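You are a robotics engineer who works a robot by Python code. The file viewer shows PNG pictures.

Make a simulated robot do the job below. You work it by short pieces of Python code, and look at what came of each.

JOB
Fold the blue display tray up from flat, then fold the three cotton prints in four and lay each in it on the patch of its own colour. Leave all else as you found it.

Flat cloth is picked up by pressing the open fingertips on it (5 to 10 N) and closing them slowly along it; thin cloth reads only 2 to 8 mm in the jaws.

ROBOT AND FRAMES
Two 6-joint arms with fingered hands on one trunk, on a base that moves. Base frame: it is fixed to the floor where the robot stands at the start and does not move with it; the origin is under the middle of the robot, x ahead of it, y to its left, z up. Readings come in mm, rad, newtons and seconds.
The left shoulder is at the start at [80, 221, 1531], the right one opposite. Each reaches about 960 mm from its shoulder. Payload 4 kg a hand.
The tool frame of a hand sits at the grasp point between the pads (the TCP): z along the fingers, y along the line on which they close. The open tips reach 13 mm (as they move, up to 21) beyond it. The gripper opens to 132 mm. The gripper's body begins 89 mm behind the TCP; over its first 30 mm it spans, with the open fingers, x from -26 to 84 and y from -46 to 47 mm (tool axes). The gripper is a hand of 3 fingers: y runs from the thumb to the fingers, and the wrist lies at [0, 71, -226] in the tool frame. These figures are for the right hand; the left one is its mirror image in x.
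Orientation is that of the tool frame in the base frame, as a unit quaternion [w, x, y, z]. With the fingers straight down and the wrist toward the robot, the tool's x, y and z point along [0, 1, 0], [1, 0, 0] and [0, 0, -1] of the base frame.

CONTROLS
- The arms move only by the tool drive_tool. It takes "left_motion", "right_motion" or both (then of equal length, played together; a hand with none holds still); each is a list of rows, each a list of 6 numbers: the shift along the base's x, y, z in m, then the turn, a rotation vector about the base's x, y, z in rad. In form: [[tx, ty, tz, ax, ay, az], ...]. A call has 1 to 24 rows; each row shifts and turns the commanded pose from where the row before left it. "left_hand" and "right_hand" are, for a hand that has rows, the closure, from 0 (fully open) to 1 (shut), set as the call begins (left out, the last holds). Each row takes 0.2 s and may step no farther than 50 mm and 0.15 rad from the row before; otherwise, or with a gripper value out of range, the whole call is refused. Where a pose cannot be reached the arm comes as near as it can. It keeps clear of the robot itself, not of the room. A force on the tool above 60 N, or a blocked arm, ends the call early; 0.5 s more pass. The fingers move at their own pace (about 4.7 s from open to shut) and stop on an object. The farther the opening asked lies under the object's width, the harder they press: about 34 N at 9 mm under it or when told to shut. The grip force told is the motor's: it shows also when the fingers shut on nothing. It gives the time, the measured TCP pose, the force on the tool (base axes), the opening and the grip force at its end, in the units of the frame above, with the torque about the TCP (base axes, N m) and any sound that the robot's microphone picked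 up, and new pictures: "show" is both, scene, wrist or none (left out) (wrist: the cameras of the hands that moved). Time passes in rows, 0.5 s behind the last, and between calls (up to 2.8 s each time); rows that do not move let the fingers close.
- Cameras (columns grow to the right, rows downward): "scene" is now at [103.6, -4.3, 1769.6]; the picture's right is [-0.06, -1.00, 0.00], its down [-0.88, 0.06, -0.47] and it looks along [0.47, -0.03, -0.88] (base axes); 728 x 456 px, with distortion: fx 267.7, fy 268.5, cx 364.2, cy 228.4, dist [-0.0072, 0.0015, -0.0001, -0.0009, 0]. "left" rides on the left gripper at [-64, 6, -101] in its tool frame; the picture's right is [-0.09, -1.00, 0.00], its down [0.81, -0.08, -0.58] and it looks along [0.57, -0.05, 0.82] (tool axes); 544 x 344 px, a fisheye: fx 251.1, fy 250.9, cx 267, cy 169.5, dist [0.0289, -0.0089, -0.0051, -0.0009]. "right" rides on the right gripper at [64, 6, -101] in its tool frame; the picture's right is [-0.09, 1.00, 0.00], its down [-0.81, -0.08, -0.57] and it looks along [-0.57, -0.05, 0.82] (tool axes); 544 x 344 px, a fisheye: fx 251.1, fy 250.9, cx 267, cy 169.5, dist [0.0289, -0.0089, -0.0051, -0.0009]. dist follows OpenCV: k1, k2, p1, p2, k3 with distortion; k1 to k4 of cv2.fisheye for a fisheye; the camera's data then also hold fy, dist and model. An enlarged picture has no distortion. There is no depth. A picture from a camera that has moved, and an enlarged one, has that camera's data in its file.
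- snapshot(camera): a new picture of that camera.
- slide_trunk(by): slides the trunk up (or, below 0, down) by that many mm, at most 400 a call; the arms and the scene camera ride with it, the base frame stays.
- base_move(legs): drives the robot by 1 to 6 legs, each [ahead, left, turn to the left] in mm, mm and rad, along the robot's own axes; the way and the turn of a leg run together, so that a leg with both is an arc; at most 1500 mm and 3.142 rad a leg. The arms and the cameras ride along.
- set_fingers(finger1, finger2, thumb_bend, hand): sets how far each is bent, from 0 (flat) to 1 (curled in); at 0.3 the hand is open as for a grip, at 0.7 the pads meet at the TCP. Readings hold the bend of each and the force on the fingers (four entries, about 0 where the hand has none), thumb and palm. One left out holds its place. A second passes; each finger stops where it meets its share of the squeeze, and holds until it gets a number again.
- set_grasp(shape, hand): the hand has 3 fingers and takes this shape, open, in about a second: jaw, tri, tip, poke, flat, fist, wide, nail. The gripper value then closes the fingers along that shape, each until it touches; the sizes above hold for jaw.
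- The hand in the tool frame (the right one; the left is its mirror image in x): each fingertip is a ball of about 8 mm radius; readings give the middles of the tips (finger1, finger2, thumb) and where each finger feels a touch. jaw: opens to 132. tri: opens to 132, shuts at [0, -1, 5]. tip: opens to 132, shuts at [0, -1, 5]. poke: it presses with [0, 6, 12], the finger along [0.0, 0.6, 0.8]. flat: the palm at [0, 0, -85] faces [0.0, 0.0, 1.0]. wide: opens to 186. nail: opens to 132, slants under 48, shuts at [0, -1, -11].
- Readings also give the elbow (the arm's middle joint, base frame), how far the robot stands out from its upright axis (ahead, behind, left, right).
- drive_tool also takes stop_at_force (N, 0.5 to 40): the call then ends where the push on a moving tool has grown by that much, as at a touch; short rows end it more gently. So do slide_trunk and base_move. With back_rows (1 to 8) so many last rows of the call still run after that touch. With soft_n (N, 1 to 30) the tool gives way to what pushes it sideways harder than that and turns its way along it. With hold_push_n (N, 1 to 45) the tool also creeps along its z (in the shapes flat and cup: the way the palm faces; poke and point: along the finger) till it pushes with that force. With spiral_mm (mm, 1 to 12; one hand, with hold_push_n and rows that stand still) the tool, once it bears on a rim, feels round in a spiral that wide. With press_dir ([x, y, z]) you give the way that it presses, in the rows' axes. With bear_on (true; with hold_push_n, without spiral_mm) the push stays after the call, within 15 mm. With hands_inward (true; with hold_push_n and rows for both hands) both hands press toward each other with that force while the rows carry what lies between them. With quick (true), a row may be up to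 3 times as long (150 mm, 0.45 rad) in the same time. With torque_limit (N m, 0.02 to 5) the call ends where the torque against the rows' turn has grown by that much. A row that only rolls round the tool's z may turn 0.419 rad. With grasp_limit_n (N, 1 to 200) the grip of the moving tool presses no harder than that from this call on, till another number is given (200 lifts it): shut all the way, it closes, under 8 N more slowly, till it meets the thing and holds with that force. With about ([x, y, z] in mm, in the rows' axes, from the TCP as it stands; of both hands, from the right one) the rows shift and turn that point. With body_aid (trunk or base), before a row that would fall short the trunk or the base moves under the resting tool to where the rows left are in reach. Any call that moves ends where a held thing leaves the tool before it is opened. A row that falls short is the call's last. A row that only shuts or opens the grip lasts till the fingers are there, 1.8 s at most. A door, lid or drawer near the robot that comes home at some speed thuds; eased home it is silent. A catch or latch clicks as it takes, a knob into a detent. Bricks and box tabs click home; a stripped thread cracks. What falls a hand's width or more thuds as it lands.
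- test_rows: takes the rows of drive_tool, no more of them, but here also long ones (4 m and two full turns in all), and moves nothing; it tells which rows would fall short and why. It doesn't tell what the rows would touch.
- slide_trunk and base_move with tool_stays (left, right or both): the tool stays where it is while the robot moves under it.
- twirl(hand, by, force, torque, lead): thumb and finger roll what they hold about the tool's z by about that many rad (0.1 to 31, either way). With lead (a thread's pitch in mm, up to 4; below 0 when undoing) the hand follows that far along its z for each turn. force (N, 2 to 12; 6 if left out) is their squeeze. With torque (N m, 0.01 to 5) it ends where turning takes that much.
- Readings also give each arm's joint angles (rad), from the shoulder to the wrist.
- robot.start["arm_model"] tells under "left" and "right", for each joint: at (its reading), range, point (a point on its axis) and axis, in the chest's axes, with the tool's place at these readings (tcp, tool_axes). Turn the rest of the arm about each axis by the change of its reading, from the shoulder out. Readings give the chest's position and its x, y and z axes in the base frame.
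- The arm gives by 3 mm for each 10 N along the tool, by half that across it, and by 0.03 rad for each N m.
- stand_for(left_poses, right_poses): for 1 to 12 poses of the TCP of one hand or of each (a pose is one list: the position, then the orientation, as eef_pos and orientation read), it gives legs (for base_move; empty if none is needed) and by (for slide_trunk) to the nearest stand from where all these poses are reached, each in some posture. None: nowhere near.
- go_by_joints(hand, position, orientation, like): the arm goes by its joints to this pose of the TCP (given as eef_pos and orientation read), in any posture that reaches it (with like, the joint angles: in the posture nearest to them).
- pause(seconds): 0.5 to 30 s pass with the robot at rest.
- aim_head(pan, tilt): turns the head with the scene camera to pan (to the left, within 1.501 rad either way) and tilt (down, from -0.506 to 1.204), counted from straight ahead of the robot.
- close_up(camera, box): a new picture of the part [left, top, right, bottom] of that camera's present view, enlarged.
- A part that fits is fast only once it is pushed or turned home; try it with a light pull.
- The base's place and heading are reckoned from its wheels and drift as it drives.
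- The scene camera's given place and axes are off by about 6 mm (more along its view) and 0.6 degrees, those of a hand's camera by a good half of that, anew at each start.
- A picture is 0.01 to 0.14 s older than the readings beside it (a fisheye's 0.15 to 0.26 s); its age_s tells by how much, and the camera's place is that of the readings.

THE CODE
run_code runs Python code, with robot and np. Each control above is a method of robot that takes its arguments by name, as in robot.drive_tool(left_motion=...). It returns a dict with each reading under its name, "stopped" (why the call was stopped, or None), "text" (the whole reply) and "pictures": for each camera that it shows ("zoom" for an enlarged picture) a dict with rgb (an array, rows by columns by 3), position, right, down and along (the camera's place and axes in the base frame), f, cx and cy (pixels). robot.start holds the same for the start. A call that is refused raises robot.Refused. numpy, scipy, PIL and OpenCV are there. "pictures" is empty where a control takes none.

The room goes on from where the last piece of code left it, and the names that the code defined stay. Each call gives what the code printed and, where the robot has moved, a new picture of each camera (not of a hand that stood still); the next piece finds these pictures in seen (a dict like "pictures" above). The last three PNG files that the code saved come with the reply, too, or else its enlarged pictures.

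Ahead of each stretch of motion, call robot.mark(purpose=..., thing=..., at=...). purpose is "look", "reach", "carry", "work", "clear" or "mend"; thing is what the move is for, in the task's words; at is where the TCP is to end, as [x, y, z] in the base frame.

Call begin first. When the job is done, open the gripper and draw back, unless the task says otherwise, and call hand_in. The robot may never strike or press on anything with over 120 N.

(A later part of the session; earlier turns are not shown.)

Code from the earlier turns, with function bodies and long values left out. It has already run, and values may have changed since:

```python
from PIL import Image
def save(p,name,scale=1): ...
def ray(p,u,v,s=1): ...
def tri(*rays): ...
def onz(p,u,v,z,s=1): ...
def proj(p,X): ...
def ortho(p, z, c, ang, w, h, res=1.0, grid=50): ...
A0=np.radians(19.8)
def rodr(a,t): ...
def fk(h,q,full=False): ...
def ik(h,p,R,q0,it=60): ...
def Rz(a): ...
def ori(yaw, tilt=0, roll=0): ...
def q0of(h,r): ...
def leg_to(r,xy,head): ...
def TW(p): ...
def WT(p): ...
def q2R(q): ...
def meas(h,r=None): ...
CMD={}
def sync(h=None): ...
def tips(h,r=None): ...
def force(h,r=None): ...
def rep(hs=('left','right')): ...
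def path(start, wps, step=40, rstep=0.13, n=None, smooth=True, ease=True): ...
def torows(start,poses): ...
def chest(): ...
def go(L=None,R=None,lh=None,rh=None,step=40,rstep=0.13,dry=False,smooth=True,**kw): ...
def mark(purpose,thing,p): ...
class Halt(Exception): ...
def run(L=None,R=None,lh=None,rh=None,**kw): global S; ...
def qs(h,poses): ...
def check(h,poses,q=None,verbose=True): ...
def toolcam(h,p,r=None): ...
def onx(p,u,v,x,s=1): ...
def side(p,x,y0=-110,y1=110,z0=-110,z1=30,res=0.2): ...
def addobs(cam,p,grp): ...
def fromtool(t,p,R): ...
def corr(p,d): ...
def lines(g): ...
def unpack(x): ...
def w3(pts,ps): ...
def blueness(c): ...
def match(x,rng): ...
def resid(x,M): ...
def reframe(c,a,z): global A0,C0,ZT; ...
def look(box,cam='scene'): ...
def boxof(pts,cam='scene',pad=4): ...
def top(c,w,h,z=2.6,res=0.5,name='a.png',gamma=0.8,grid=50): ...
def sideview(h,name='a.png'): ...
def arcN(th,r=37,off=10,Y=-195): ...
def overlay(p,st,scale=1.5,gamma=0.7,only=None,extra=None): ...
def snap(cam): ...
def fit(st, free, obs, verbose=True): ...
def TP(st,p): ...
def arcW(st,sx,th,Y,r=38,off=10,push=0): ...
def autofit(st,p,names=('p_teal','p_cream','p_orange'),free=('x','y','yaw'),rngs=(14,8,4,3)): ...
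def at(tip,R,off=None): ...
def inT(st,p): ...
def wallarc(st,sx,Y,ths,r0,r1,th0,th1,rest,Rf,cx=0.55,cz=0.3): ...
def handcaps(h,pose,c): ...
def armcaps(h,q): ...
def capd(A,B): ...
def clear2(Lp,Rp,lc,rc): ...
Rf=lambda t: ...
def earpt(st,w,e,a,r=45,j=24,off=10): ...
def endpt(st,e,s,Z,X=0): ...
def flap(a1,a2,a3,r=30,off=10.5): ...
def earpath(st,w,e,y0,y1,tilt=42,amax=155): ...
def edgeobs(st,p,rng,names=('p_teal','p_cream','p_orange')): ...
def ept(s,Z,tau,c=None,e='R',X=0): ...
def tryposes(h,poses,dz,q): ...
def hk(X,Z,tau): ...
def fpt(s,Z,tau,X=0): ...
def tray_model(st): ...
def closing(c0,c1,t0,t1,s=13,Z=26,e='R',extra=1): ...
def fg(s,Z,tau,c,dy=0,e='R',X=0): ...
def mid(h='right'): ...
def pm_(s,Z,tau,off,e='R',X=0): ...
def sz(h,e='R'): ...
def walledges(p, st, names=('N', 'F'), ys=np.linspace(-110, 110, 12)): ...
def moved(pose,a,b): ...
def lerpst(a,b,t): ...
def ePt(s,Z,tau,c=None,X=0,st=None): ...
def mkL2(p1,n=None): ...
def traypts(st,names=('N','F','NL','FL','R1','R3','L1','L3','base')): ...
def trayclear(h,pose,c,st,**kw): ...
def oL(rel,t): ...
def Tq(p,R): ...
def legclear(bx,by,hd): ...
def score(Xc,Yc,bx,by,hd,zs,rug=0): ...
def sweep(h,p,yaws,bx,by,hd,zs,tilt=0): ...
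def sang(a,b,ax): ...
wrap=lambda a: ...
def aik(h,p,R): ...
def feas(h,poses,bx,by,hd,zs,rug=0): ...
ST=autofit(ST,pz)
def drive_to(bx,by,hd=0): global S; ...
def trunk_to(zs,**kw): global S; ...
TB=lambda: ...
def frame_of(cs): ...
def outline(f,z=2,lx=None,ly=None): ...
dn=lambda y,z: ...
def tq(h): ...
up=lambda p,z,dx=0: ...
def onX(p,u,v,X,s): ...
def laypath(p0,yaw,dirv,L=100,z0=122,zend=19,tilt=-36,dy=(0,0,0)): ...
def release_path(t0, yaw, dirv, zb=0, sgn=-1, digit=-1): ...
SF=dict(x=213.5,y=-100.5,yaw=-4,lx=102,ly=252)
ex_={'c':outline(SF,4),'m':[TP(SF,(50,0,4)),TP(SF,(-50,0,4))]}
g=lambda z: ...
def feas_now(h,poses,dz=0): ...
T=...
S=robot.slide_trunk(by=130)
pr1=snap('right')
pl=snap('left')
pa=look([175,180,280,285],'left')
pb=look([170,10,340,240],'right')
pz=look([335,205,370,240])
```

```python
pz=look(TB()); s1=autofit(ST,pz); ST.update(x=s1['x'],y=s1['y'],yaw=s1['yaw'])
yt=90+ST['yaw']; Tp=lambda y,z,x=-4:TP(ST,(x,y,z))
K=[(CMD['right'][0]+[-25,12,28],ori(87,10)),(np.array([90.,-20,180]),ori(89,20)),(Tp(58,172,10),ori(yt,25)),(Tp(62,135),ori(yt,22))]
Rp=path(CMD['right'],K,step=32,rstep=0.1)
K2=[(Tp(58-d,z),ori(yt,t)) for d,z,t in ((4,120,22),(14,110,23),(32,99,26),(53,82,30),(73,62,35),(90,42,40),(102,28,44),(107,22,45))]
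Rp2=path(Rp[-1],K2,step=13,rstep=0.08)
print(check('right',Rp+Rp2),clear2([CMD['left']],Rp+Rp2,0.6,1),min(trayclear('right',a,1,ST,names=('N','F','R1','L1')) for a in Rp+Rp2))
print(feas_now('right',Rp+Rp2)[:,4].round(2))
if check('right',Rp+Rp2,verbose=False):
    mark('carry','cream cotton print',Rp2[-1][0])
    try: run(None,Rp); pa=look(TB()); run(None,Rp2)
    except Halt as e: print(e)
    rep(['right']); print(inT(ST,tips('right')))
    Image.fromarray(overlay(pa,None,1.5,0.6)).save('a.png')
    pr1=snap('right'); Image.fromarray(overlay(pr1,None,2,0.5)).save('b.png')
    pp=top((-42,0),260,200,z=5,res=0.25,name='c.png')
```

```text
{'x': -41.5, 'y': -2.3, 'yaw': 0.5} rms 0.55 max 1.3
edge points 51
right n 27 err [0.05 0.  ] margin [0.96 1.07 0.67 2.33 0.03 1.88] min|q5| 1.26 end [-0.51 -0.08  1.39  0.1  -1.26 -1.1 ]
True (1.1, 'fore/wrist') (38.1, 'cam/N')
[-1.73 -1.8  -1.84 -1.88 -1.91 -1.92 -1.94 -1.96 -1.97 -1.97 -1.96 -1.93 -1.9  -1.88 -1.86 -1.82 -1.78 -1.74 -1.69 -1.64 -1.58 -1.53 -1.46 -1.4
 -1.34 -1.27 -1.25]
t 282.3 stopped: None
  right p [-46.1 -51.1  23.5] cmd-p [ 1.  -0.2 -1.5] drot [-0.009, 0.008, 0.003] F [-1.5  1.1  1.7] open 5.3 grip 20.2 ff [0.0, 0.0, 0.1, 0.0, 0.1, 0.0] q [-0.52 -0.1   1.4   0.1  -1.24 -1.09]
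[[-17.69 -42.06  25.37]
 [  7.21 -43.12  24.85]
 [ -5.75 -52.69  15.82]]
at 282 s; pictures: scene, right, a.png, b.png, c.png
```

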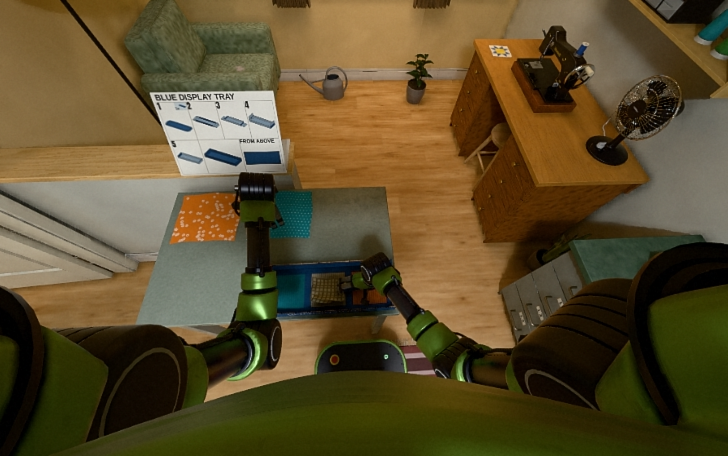

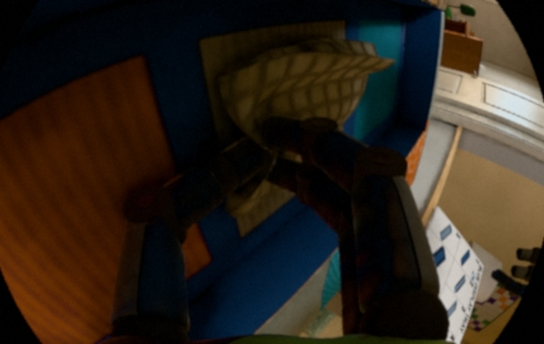

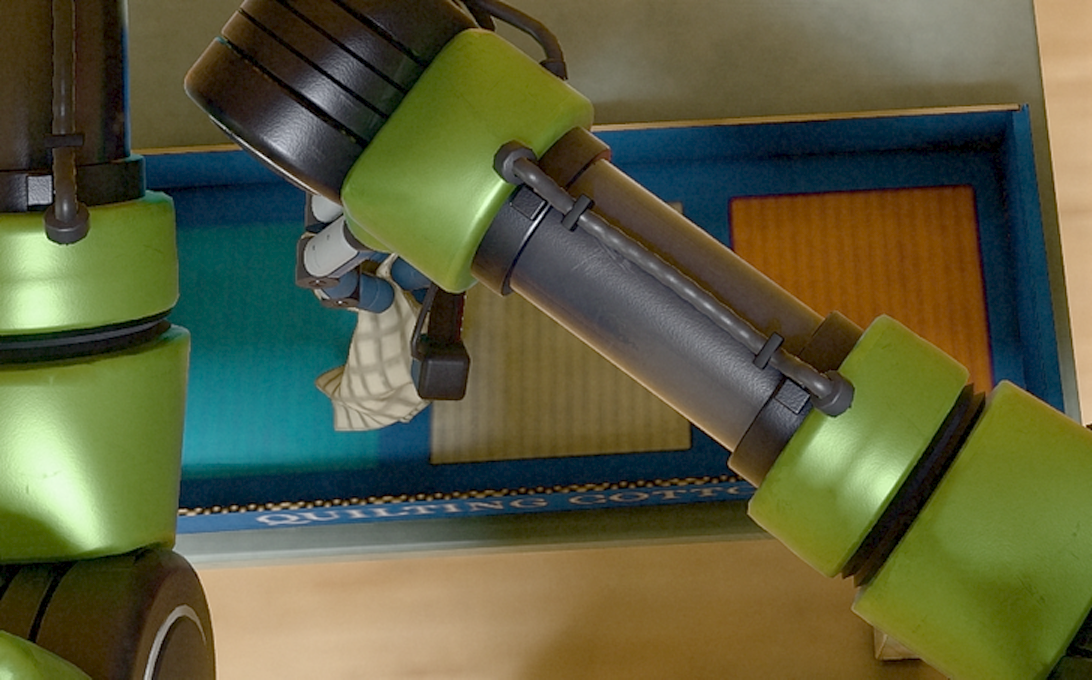

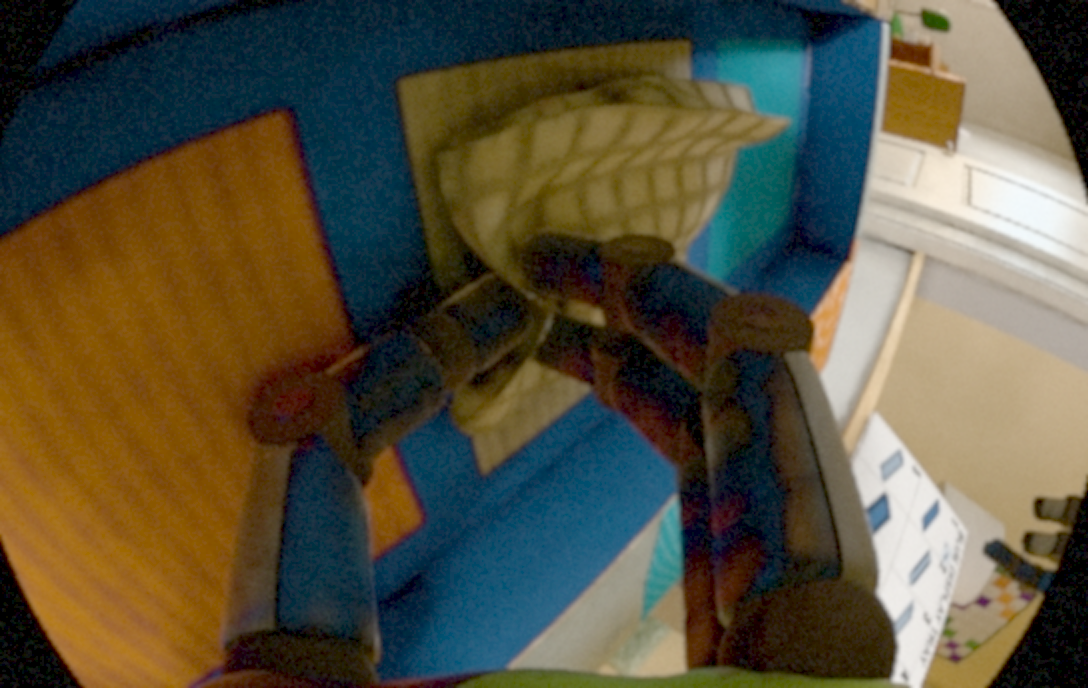

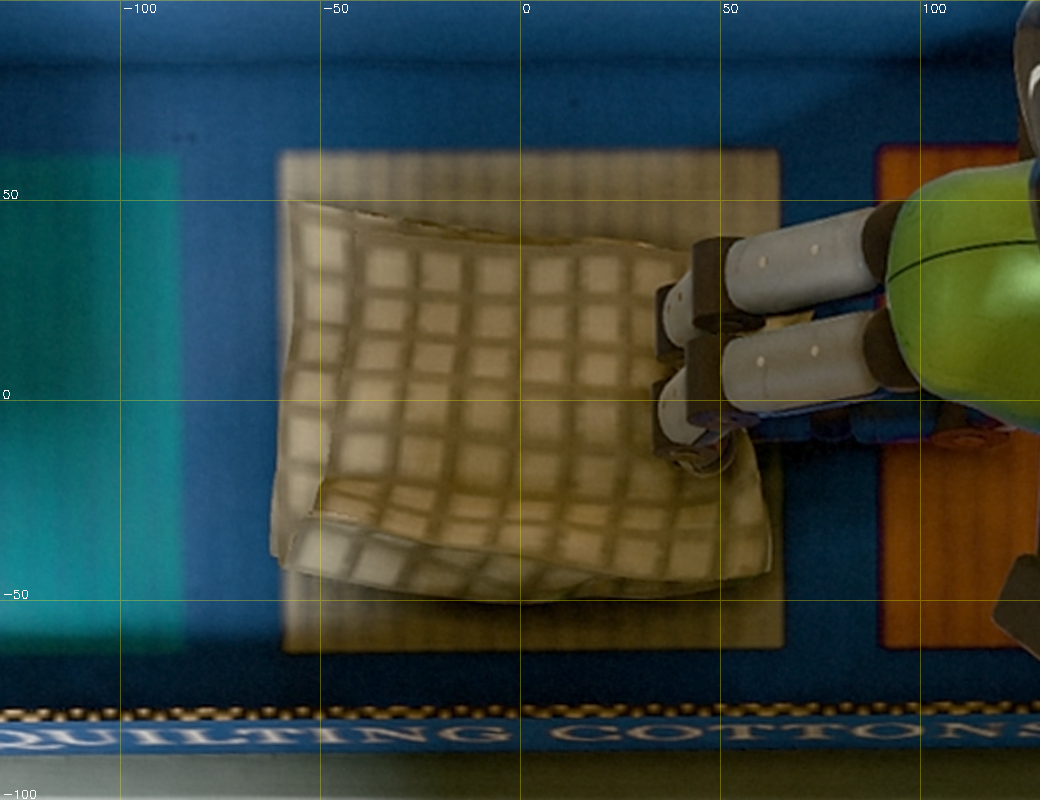

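```python
p0,R0=CMD['right']; ey_=np.ravel(TP(ST,(0,1,0))-TP(ST,(0,0,0)))
Rp=[(p0-ey_*d+[0,0,z],ori(yt,t)) for d,z,t in ((0,2,45),(2,5,45),(8,10,44),(19,17,42),(34,30,38),(48,52,33),(56,76,28))]
mark('clear','cream cotton print',Rp[-1][0])
try: run(None,Rp,rh=0.8)
except Halt as e: print(e)
rep(['right'])
pr1=snap('right'); Image.fromarray(overlay(pr1,None,2,0.45)).save('b.png')
pp=top((-42,0),260,200,z=5,res=0.25,name='c.png')
pl=snap('left'); print([np.round(proj(pl,np.array([TW(TP(ST,(x,y,10)))]))) for x in (-60,60) for y in (-60,60)])
pa=look([70,30,190,150],'left'); Image.fromarray(overlay(pa,None,1.7,0.5)).save('a.png')
```

```text
t 284.2 stopped: None
  right p [ -45. -108.   99.] cmd-p [ 0.4  0.7 -1. ] drot [-0.006, 0.014, 0.005] F [-0.9  0.4 -0.6] open 26.9 grip 0.1 ff [0.0, 0.1, 0.0, 0.1, 0.0, 0.0] q [-0.54 -0.15  1.75 -0.17 -1.68 -1.05]
[array([[ 83., 120.]]), array([[95., 55.]]), array([[140., 148.]]), array([[161.,  84.]])]
at 284 s; pictures: scene, right, b.png, c.png, a.png
```

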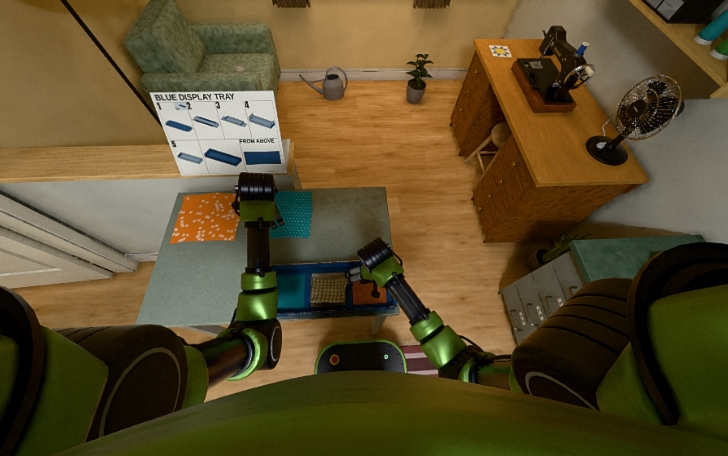

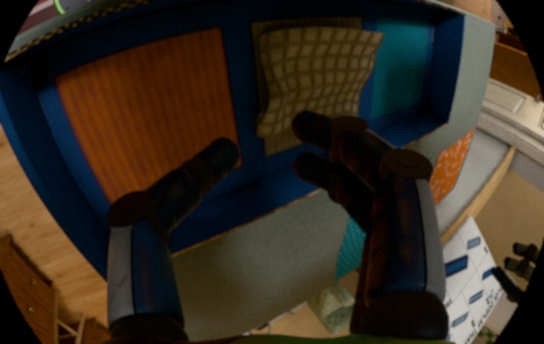

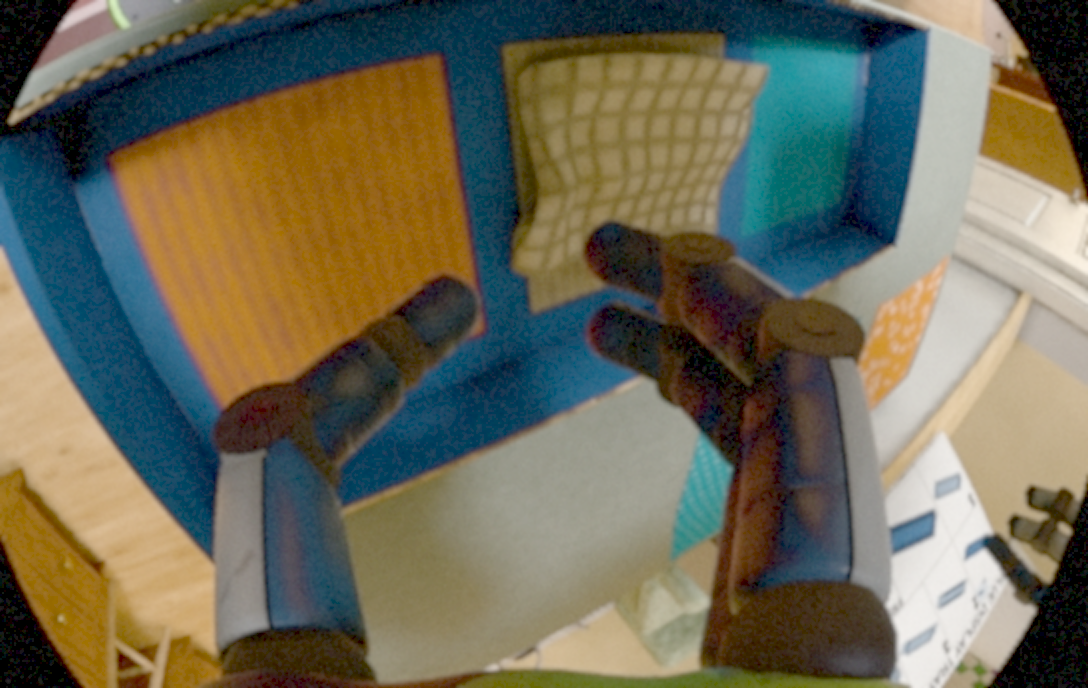

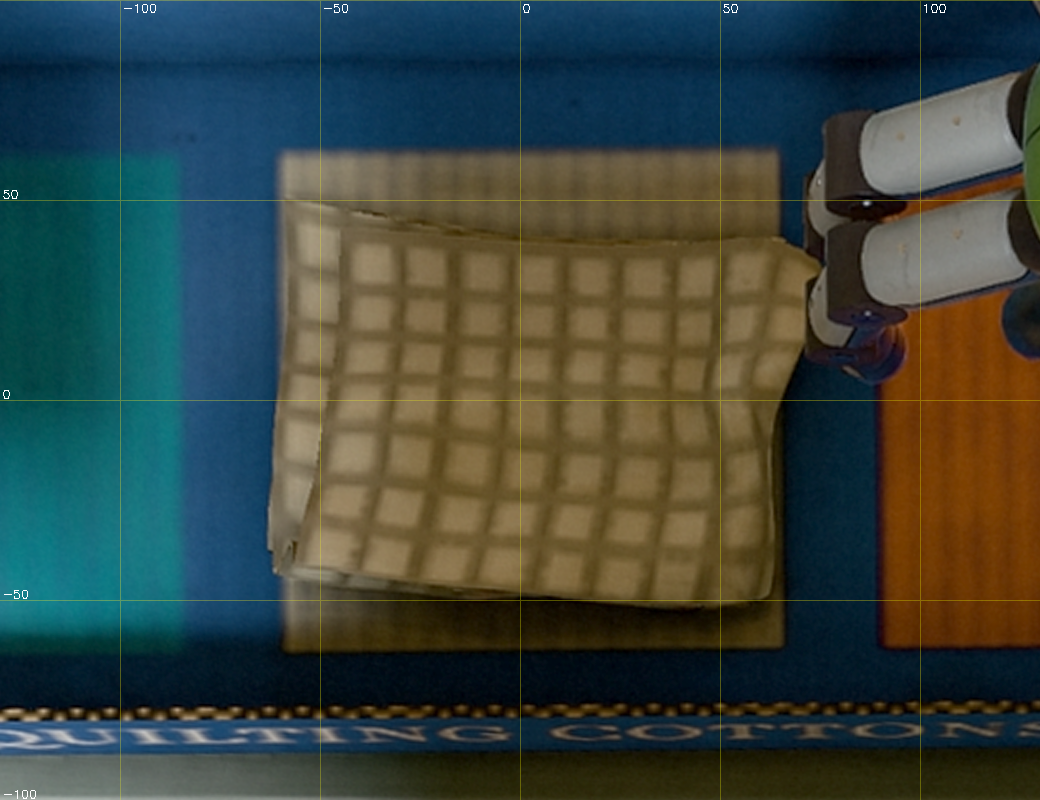

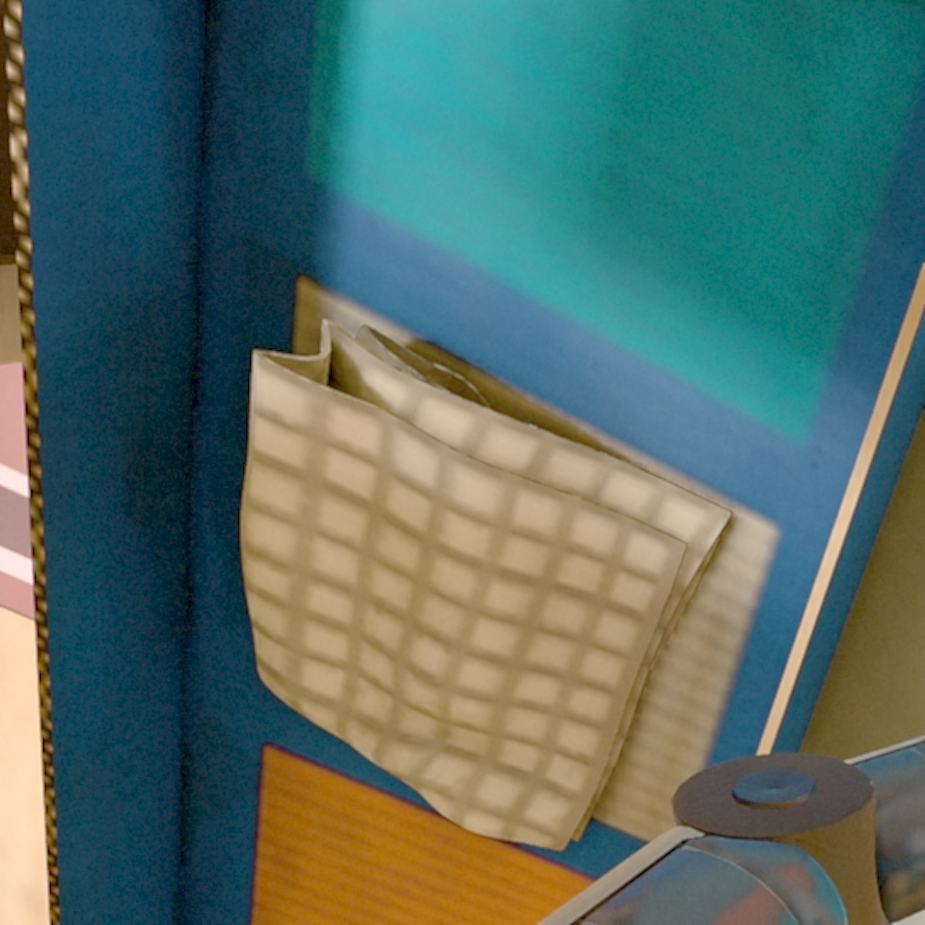

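```python
cx=WT(S['chest position']); print(cx)
waitR=(np.array([139.,cx[1]-225,245]),ori(155))
Rp=path(CMD['right'],[(np.array([10.,-190,170]),ori(112,16)),waitR],step=42,rstep=0.13)
print(check('right',Rp))
mark('reach','teal cotton print',(287,202,14))
run(None,Rp,rh=0.75)
pc=top((-42,0),260,200,z=5,res=0.25,name='c.png')
drive_to(-410,202)
trunk_to(605); rep()
pz=look(TB()); s1=autofit(ST,pz,names=('p_teal','p_orange'))
pp=top((287,202),340,300,z=2,res=0.3,name='a.png'); Image.fromarray(overlay(pz,s1,1.5)).save('b.png')
```

```text
[-405.76  -88.47  735.  ]
right n 11 err [0.01 0.  ] margin [1.36 1.03 0.66 2.41 0.22 0.35] min|q5| 1.36 end [-0.08  0.11  1.87 -0.31 -1.36 -2.65]
True
leg [ -0.73 323.25   0.01]
None base [-413.  207.    0.] 0.1 chest [-407.  207.  732.]
None chest [-407.  205.  605.]
t 291.8 stopped: None
  left p [135.7 478.9 117.6] cmd-p [0. 0. 0.] drot [0.0, 0.0, 0.0] F [ 0.4 -0.7 -0.3] open 52.3 grip 0.0 ff [0.0, 0.0, 0.0, 0.1, 0.0, 0.0] q [ 0.05  0.1   1.9  -0.25 -1.35 -2.78]
  right p [138.5  14.2 118.2] cmd-p [0. 0. 0.] drot [0.0, 0.0, 0.0] F [ 0.5 -0.2  0.2] open 33.4 grip 0.0 ff [0.0, 0.0, 0.1, 0.1, 0.0, 0.0] q [-0.14  0.11  1.89 -0.35 -1.4  -2.62]
{'x': -40.6, 'y': 1.3, 'yaw': 0.1} rms 0.39 max 0.7
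edge points 10
at 292 s; pictures: scene, right, left, c.png, a.png, b.png
```

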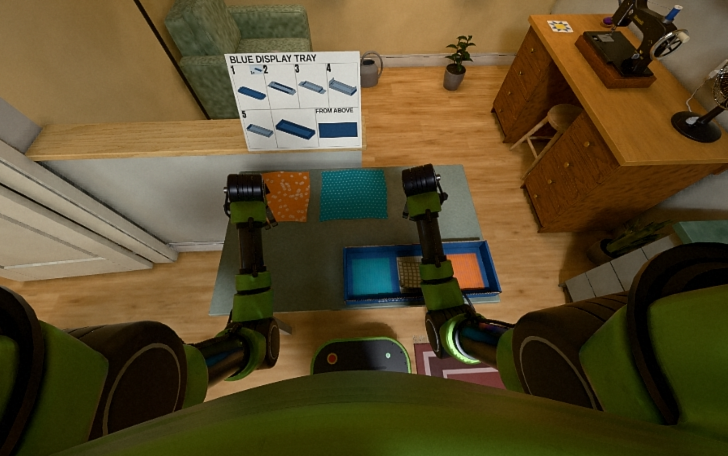

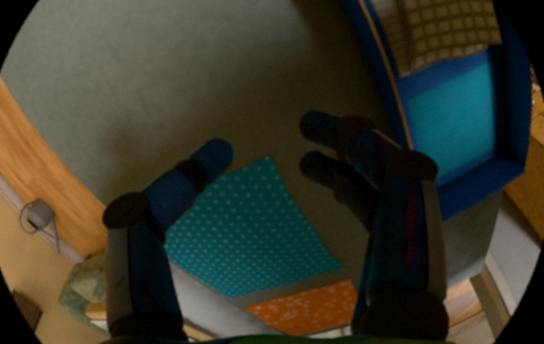

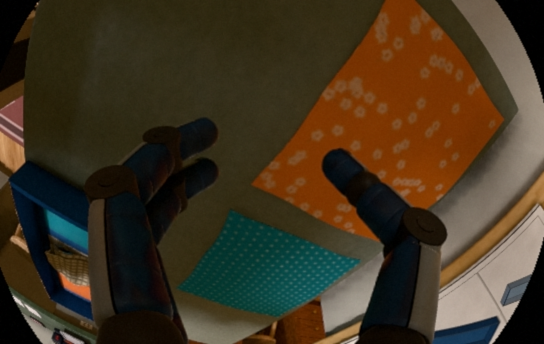

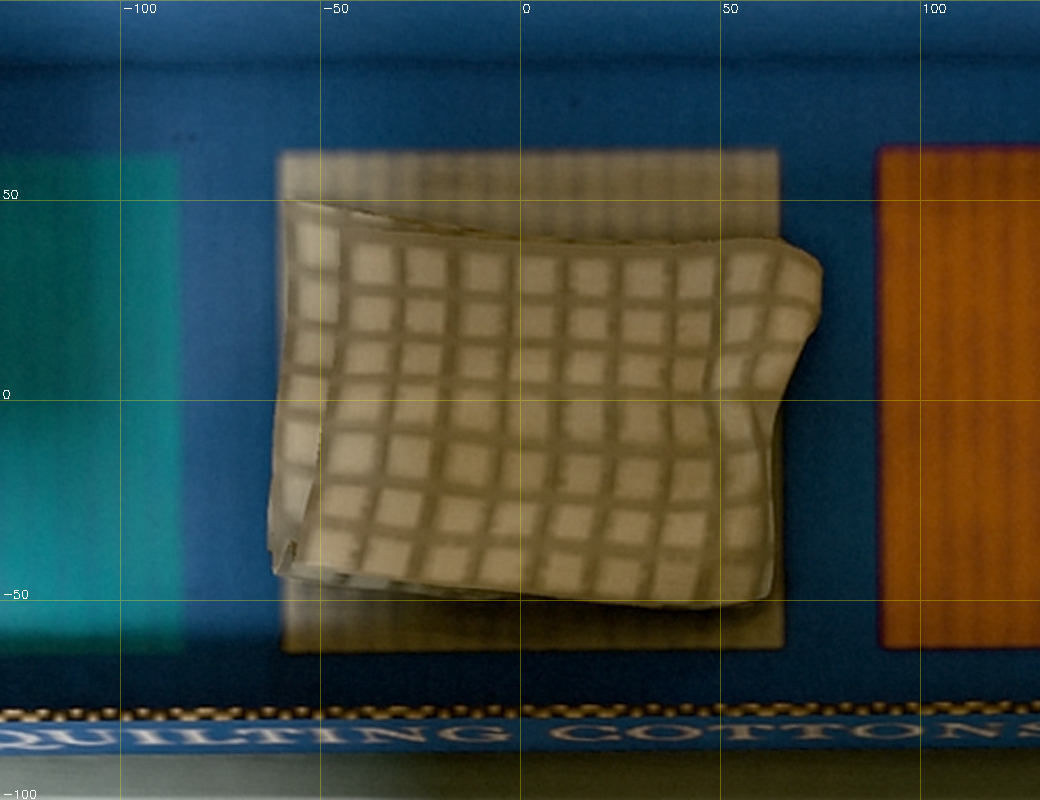

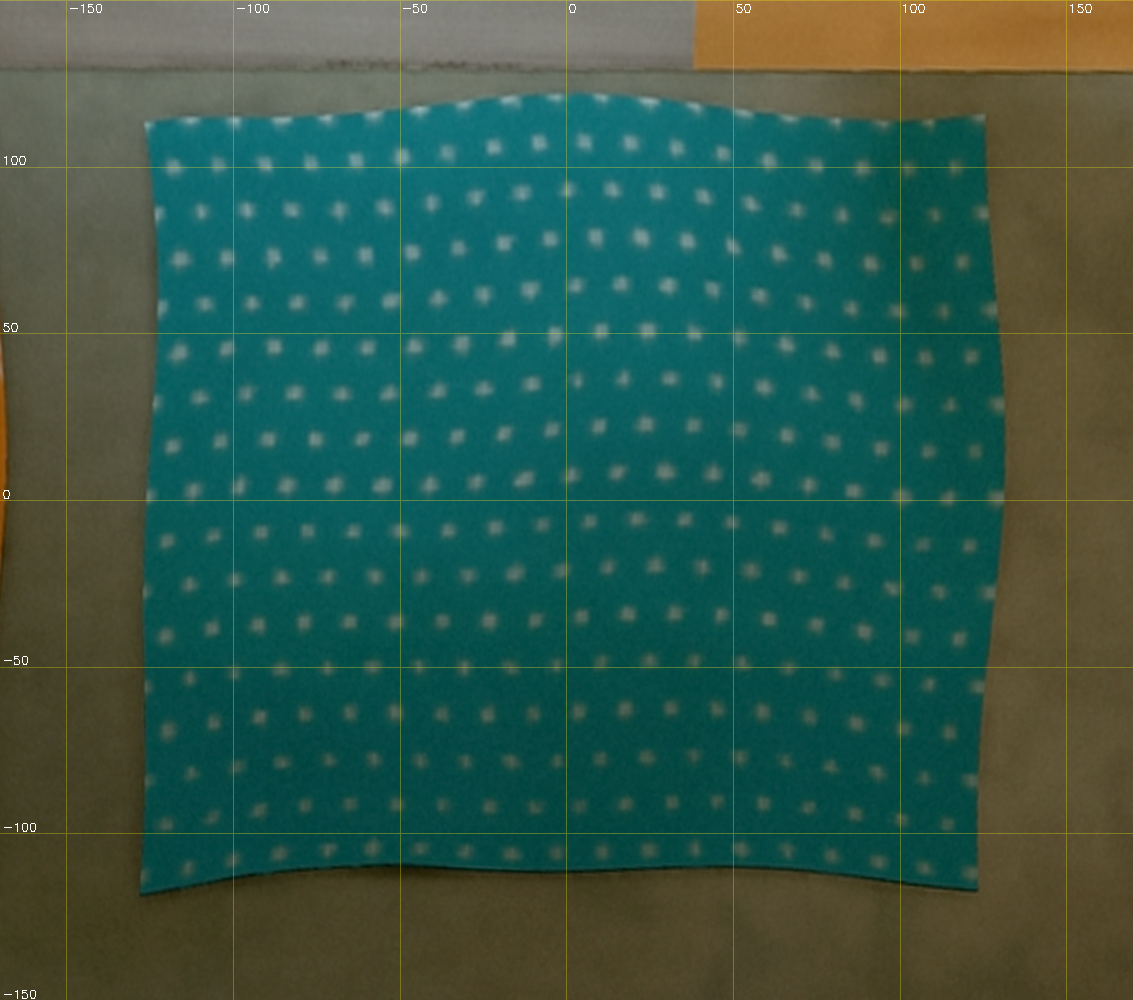

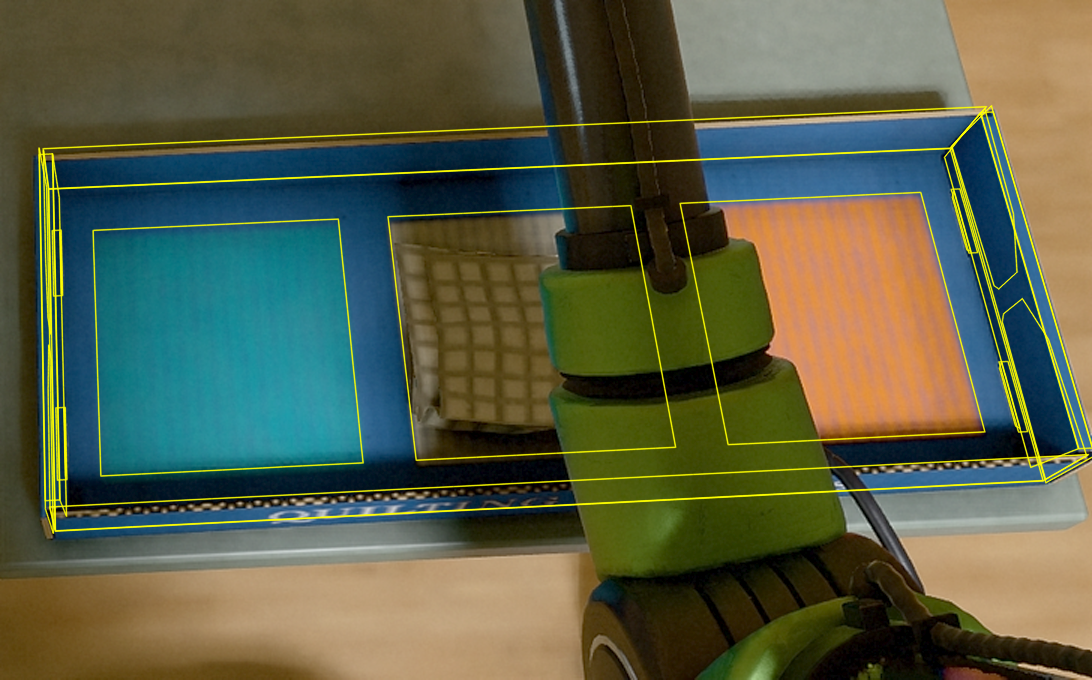

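```python
import inspect
p=top((287,202),360,360,z=1,res=0.5,name='a.png')
CF=frame_of([(287+u-1.5,202-r) for r,u in [(-126.5,113.5),(125.5,115.5),(123.5,-117),(-128,-118)]])
print(CF)
rep()
s=snap('scene')
Image.fromarray(s['rgb']).resize((1456,912),Image.LANCZOS).save('b.png')
```

```text
{'x': np.float64(284.0), 'y': np.float64(203.375), 'yaw': np.float64(-0.04539942646737908), 'lx': np.float64(232.00660012163448), 'ly': np.float64(251.75446867930665)}
t 291.8 stopped: None
  left p [135.7 478.9 117.6] cmd-p [0. 0. 0.] drot [0.0, 0.0, 0.0] F [ 0.4 -0.7 -0.3] open 52.3 grip 0.0 ff [0.0, 0.0, 0.0, 0.1, 0.0, 0.0] q [ 0.05  0.1   1.9  -0.25 -1.35 -2.78]
  right p [138.5  14.2 118.2] cmd-p [0. 0. 0.] drot [0.0, 0.0, 0.0] F [ 0.5 -0.2  0.2] open 33.4 grip 0.0 ff [0.0, 0.0, 0.1, 0.1, 0.0, 0.0] q [-0.14  0.11  1.89 -0.35 -1.4  -2.62]
at 292 s; pictures: a.png, b.png
```

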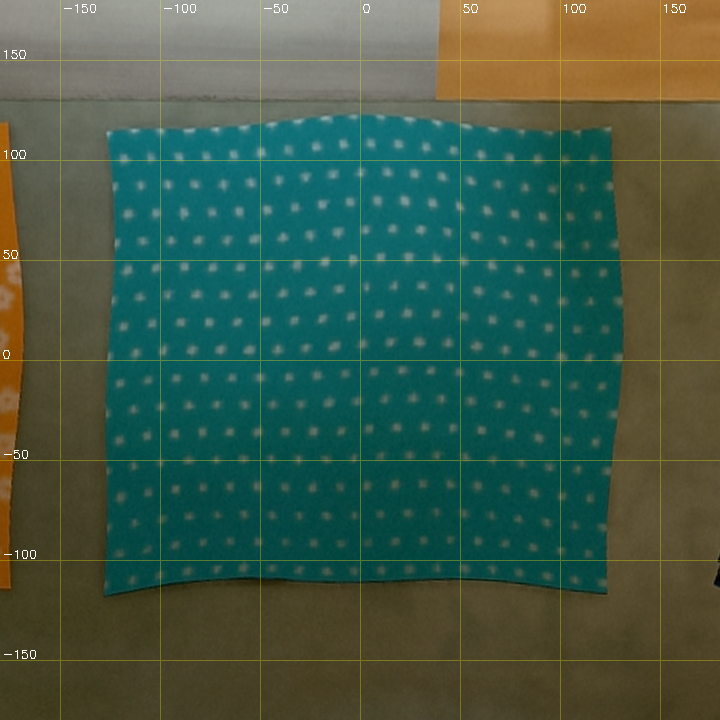

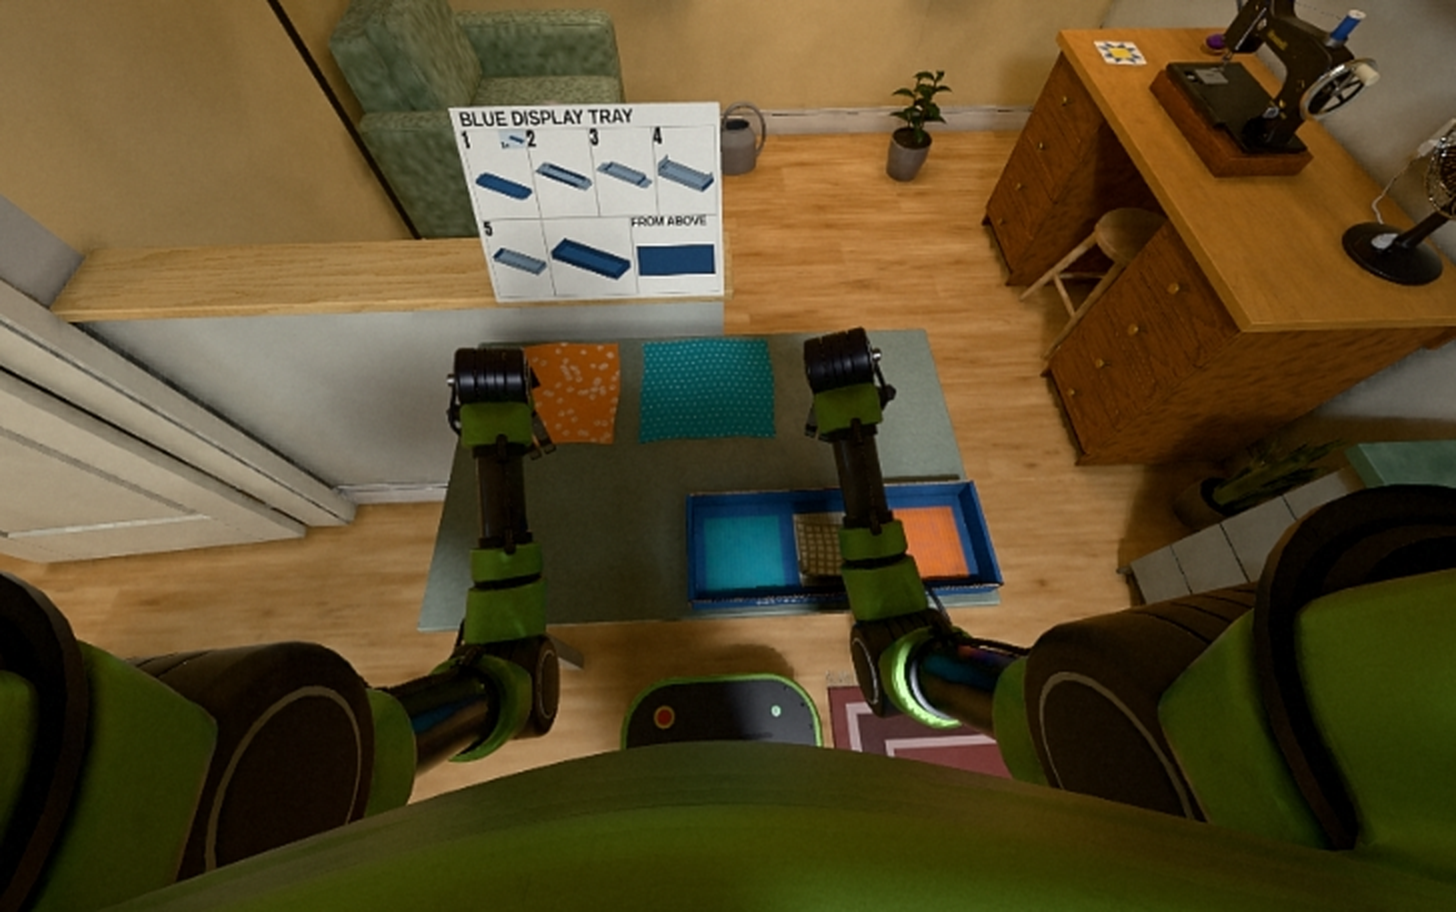

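```python
sync()
yaw=180+CF['yaw']
pL=TP(CF,(5,85,0)); pR=TP(CF,(5,-85,0))
def z(p,h): return np.r_[p[:2],h]
WL=[(z(pL+[-25,25,0],85),ori(yaw+5)),(z(pL,42),ori(yaw)),(z(pL,24),ori(yaw))]
WR=[(z(pR+[-25,-25,0],85),ori(yaw-5)),(z(pR,42),ori(yaw)),(z(pR,24),ori(yaw))]
pl=path(CMD['left'],WL,35); pr=path(CMD['right'],WR,35); n=max(len(pl),len(pr))
pl=path(CMD['left'],WL,35,n=n); pr=path(CMD['right'],WR,35,n=n)
print(n, clear2(pl,pr,.74,.74))
print(feas_now('left',pl).round(2)); print(feas_now('right',pr).round(2))
print(feas_now('left',[(z(pL,127),ori(yaw)),(z(pL,8),ori(yaw))]).round(2))
```

```text
10 (24.0, 'wrist/wrist')
[[  0.02   0.13   1.85  -0.26  -1.34  -2.77 491.89]
 [ -0.04   0.19   1.78  -0.26  -1.32  -2.76 510.29]
 [ -0.1    0.24   1.7   -0.27  -1.3   -2.75 529.85]
 [ -0.14   0.29   1.62  -0.26  -1.26  -2.75 550.06]
 [ -0.17   0.34   1.53  -0.25  -1.22  -2.76 570.57]
 [ -0.2    0.39   1.43  -0.24  -1.16  -2.78 591.15]
 [ -0.22   0.44   1.33  -0.22  -1.11  -2.8  611.63]
 [ -0.24   0.5    1.18  -0.21  -1.01  -2.81 638.03]
 [ -0.25   0.54   1.03  -0.2   -0.9   -2.83 662.25]
 [ -0.25   0.55   0.96  -0.21  -0.84  -2.81 670.63]]
[[ -0.15   0.16   1.83  -0.34  -1.38  -2.63 498.53]
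 [ -0.16   0.22   1.74  -0.32  -1.34  -2.66 521.22]
 [ -0.18   0.27   1.65  -0.3   -1.29  -2.69 543.28]
 [ -0.19   0.33   1.56  -0.28  -1.24  -2.72 564.47]
 [ -0.2    0.37   1.46  -0.26  -1.19  -2.75 584.61]
 [ -0.21   0.42   1.37  -0.23  -1.13  -2.78 603.56]
 [ -0.22   0.46   1.27  -0.21  -1.07  -2.81 622.63]
 [ -0.23   0.51   1.13  -0.21  -0.98  -2.82 646.16]
 [ -0.24   0.54   1.03  -0.2   -0.89  -2.83 662.24]
 [ -0.24   0.54   0.98  -0.2   -0.85  -2.82 669.01]]
[[ -0.25   0.55   1.27  -0.17  -1.14  -2.88 622.18]
 [ -0.25   0.56   0.9   -0.22  -0.79  -2.8  679.25]]
at 292 s; pictures: none, as the robot has not moved
```

```python
WL=[(z(pL+[-25,25,0],85),ori(yaw+5)),(z(pL,44),ori(yaw)),(z(pL,18),ori(yaw))]
WR=[(z(pR+[-25,-25,0],85),ori(yaw-5)),(z(pR,44),ori(yaw)),(z(pR,18),ori(yaw))]
pl=path(CMD['left'],WL,33); pr=path(CMD['right'],WR,33); n=max(len(pl),len(pr))
pl=path(CMD['left'],WL,33,n=n); pr=path(CMD['right'],WR,33,n=n)
mark('reach','teal print',z(pR,13))
run(pl,pr,0.735,0.735); rep()
run([CMD['left']]*5,[CMD['right']]*5,hold_push_n=7); rep()
print(tips('left'),tips('right'))
```

```text
t 295.2 stopped: None
  left p [288.2 290.   18.3] cmd-p [ 0.9 -1.7 -0.3] drot [0.001, 0.003, -0.0] F [ 0.7 -0.2 -0.2] open 35.0 grip 0.1 ff [0.0, 0.0, 0.1, 0.0, 0.0, 0.0] q [-0.25  0.53  0.99 -0.21 -0.84 -2.81]
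  right p [287.5 119.5  18.7] cmd-p [ 1.4 -1.2 -0.7] drot [-0.003, 0.001, -0.0] F [-0.2  0.2 -0.8] open 35.5 grip 0.1 ff [0.1, 0.1, 0.0, 0.0, 0.0, 0.0] q [-0.24  0.52  1.   -0.21 -0.85 -2.81]
t 296.6 stopped: None
  >> left_mean force: [-0.23, -0.22, 4.1]
  >> right_mean force: [0.44, -0.65, 4.41]
  left p [288.4 290.1  14.2] cmd-p [0. 0. 0.] drot [0.0, 0.0, 0.0] F [-0.2 -0.   7.8] open 35.8 grip 0.0 ff [0.0, 0.0, 0.1, 0.0, 0.1, 0.0] q [-0.24  0.54  0.96 -0.21 -0.82 -2.81]
  right p [288.1 119.9  14.8] cmd-p [0. 0. 0.] drot [0.0, 0.0, 0.0] F [-0.4 -1.8  8.3] open 35.5 grip 0.1 ff [0.0, 0.1, 0.1, 0.0, 0.1, 0.1] q [-0.24  0.53  0.97 -0.21 -0.83 -2.81]
[[263.95 301.91   8.6 ]
 [263.5  277.51   9.4 ]
 [315.43 290.31  10.  ]] [[263.1  107.96   9.79]
 [262.68 131.56   9.14]
 [315.19 120.5   11.29]]
at 297 s; pictures: scene, right, left
```

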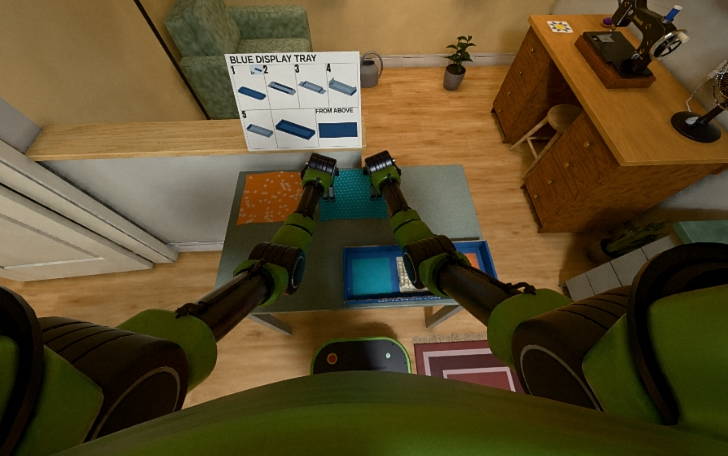

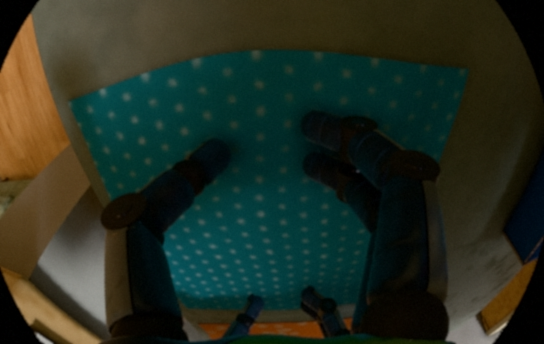

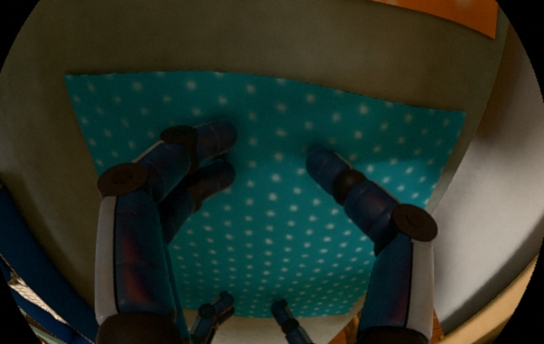

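```python
mark('work','teal print',z(pR,14))
run([CMD['left']]*9,[CMD['right']]*9,1,1,hold_push_n=7,grasp_limit_n=20); rep()
print(tips('left'),tips('right'))
p=top((287,202),360,360,z=1,res=0.5,name='a.png')
```

```text
t 300.8 stopped: None
  >> left_mean force: [1.17, -0.56, 6.53]
  >> right_mean force: [0.18, 1.75, 6.67]
  left p [290.  289.1  14.7] cmd-p [0. 0. 0.] drot [0.0, 0.0, 0.0] F [ 1.4 -0.8  6.8] open 0.0 grip 20.2 ff [0.0, 0.0, 0.0, 0.0, 3.4, 0.0] q [-0.25  0.54  0.96 -0.22 -0.82 -2.81]
  right p [289.4 120.9  14.1] cmd-p [0. 0. 0.] drot [0.0, 0.0, 0.0] F [-0.1  1.7  8.1] open 0.0 grip 20.2 ff [0.1, 0.0, 0.0, 0.0, 0.0, 0.1] q [-0.24  0.53  0.97 -0.21 -0.82 -2.81]
[[281.07 300.77   9.44]
 [282.92 276.56   9.52]
 [296.55 289.04   9.86]] [[286.85 108.87   9.95]
 [286.34 132.98   8.71]
 [298.23 120.48  11.27]]
at 301 s; pictures: scene, right, left, a.png
```

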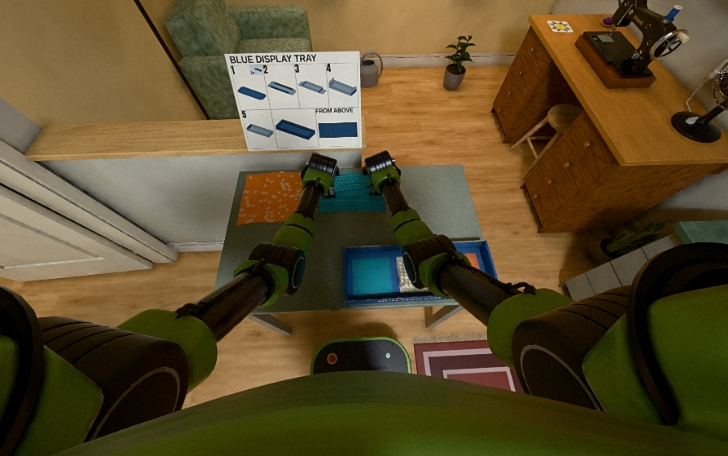

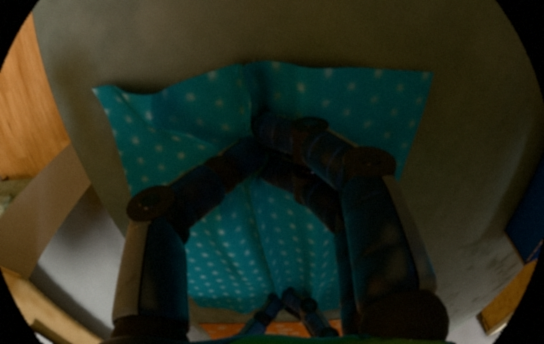

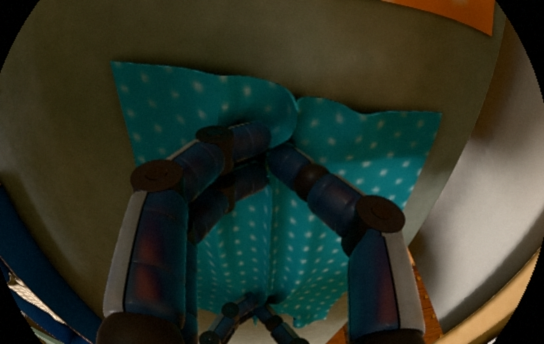

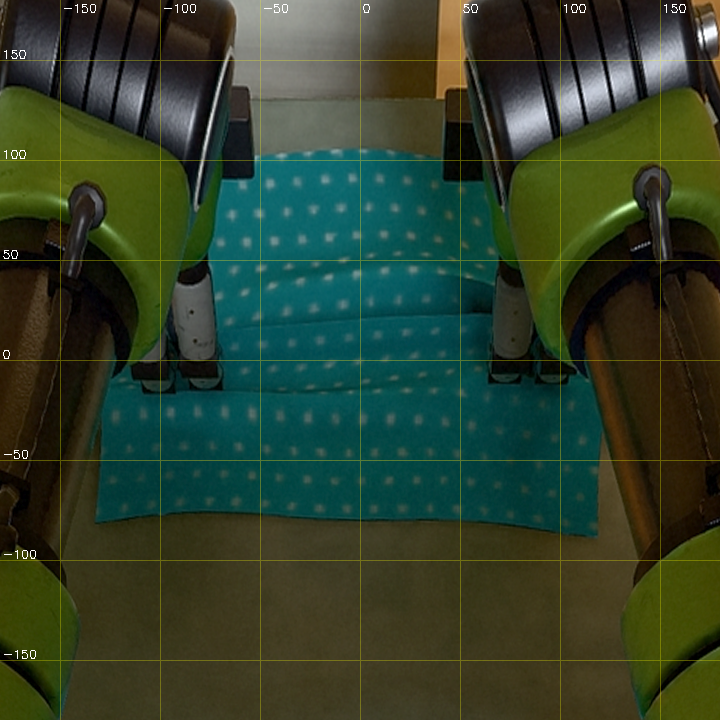

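```python
def zoomcam(cam,box,name,g=0.6):
    r=robot.close_up(camera=cam,box=box); im=r['pictures']['zoom']['rgb']
    Image.fromarray((255*(im/255.)**g).astype(np.uint8)).save(name); return r['pictures']['zoom']
zoomcam('left',[160,40,400,220],'a.png'); zoomcam('right',[150,30,390,210],'b.png');
```

```text
at 301 s; pictures: a.png, b.png
```

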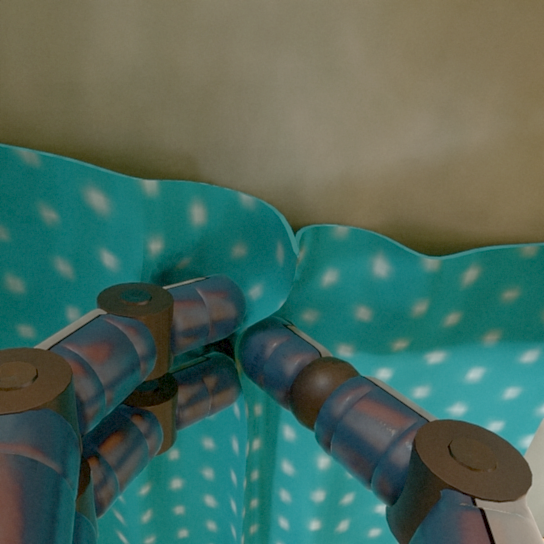

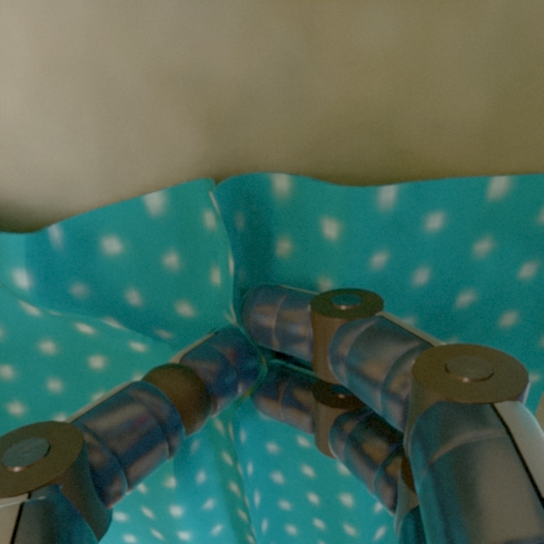

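```python
pL0=CMD['left'][0].copy(); pR0=CMD['right'][0].copy()
mark('work','teal print',z(pR0,125))
zs=[22,36,54,74,94,110,120,125]
run([(z(pL0+[0,1.0*i/7,0],h),ori(yaw)) for i,h in enumerate(zs)],[(z(pR0+[0,-1.0*i/7,0],h),ori(yaw)) for i,h in enumerate(zs)]); rep()
p=top((300,202),360,360,z=1,res=0.5,name='a.png')
zoomcam('left',[100,0,440,260],'b.png'); zoomcam('right',[100,0,440,260],'c.png');
```

```text
t 303.0 stopped: None
  left p [287.6 290.2 120.6] cmd-p [ 2.4 -0.   4.4] drot [0.001, -0.009, 0.001] F [-0.  -3.5 -0.3] open 0.0 grip 19.8 ff [0.0, 0.0, 0.0, 0.0, 0.0, 0.1] q [-0.24  0.53  1.29 -0.17 -1.15 -2.89]
  right p [288.  119.9 121.2] cmd-p [ 1.4 -0.   3.8] drot [0.002, -0.003, -0.004] F [-0.   3.3 -0.7] open 0.0 grip 20.0 ff [0.1, 0.0, 0.0, 0.0, 0.0, 0.0] q [-0.24  0.53  1.3  -0.17 -1.15 -2.88]
at 304 s; pictures: scene, right, left, a.png, b.png, c.png
```

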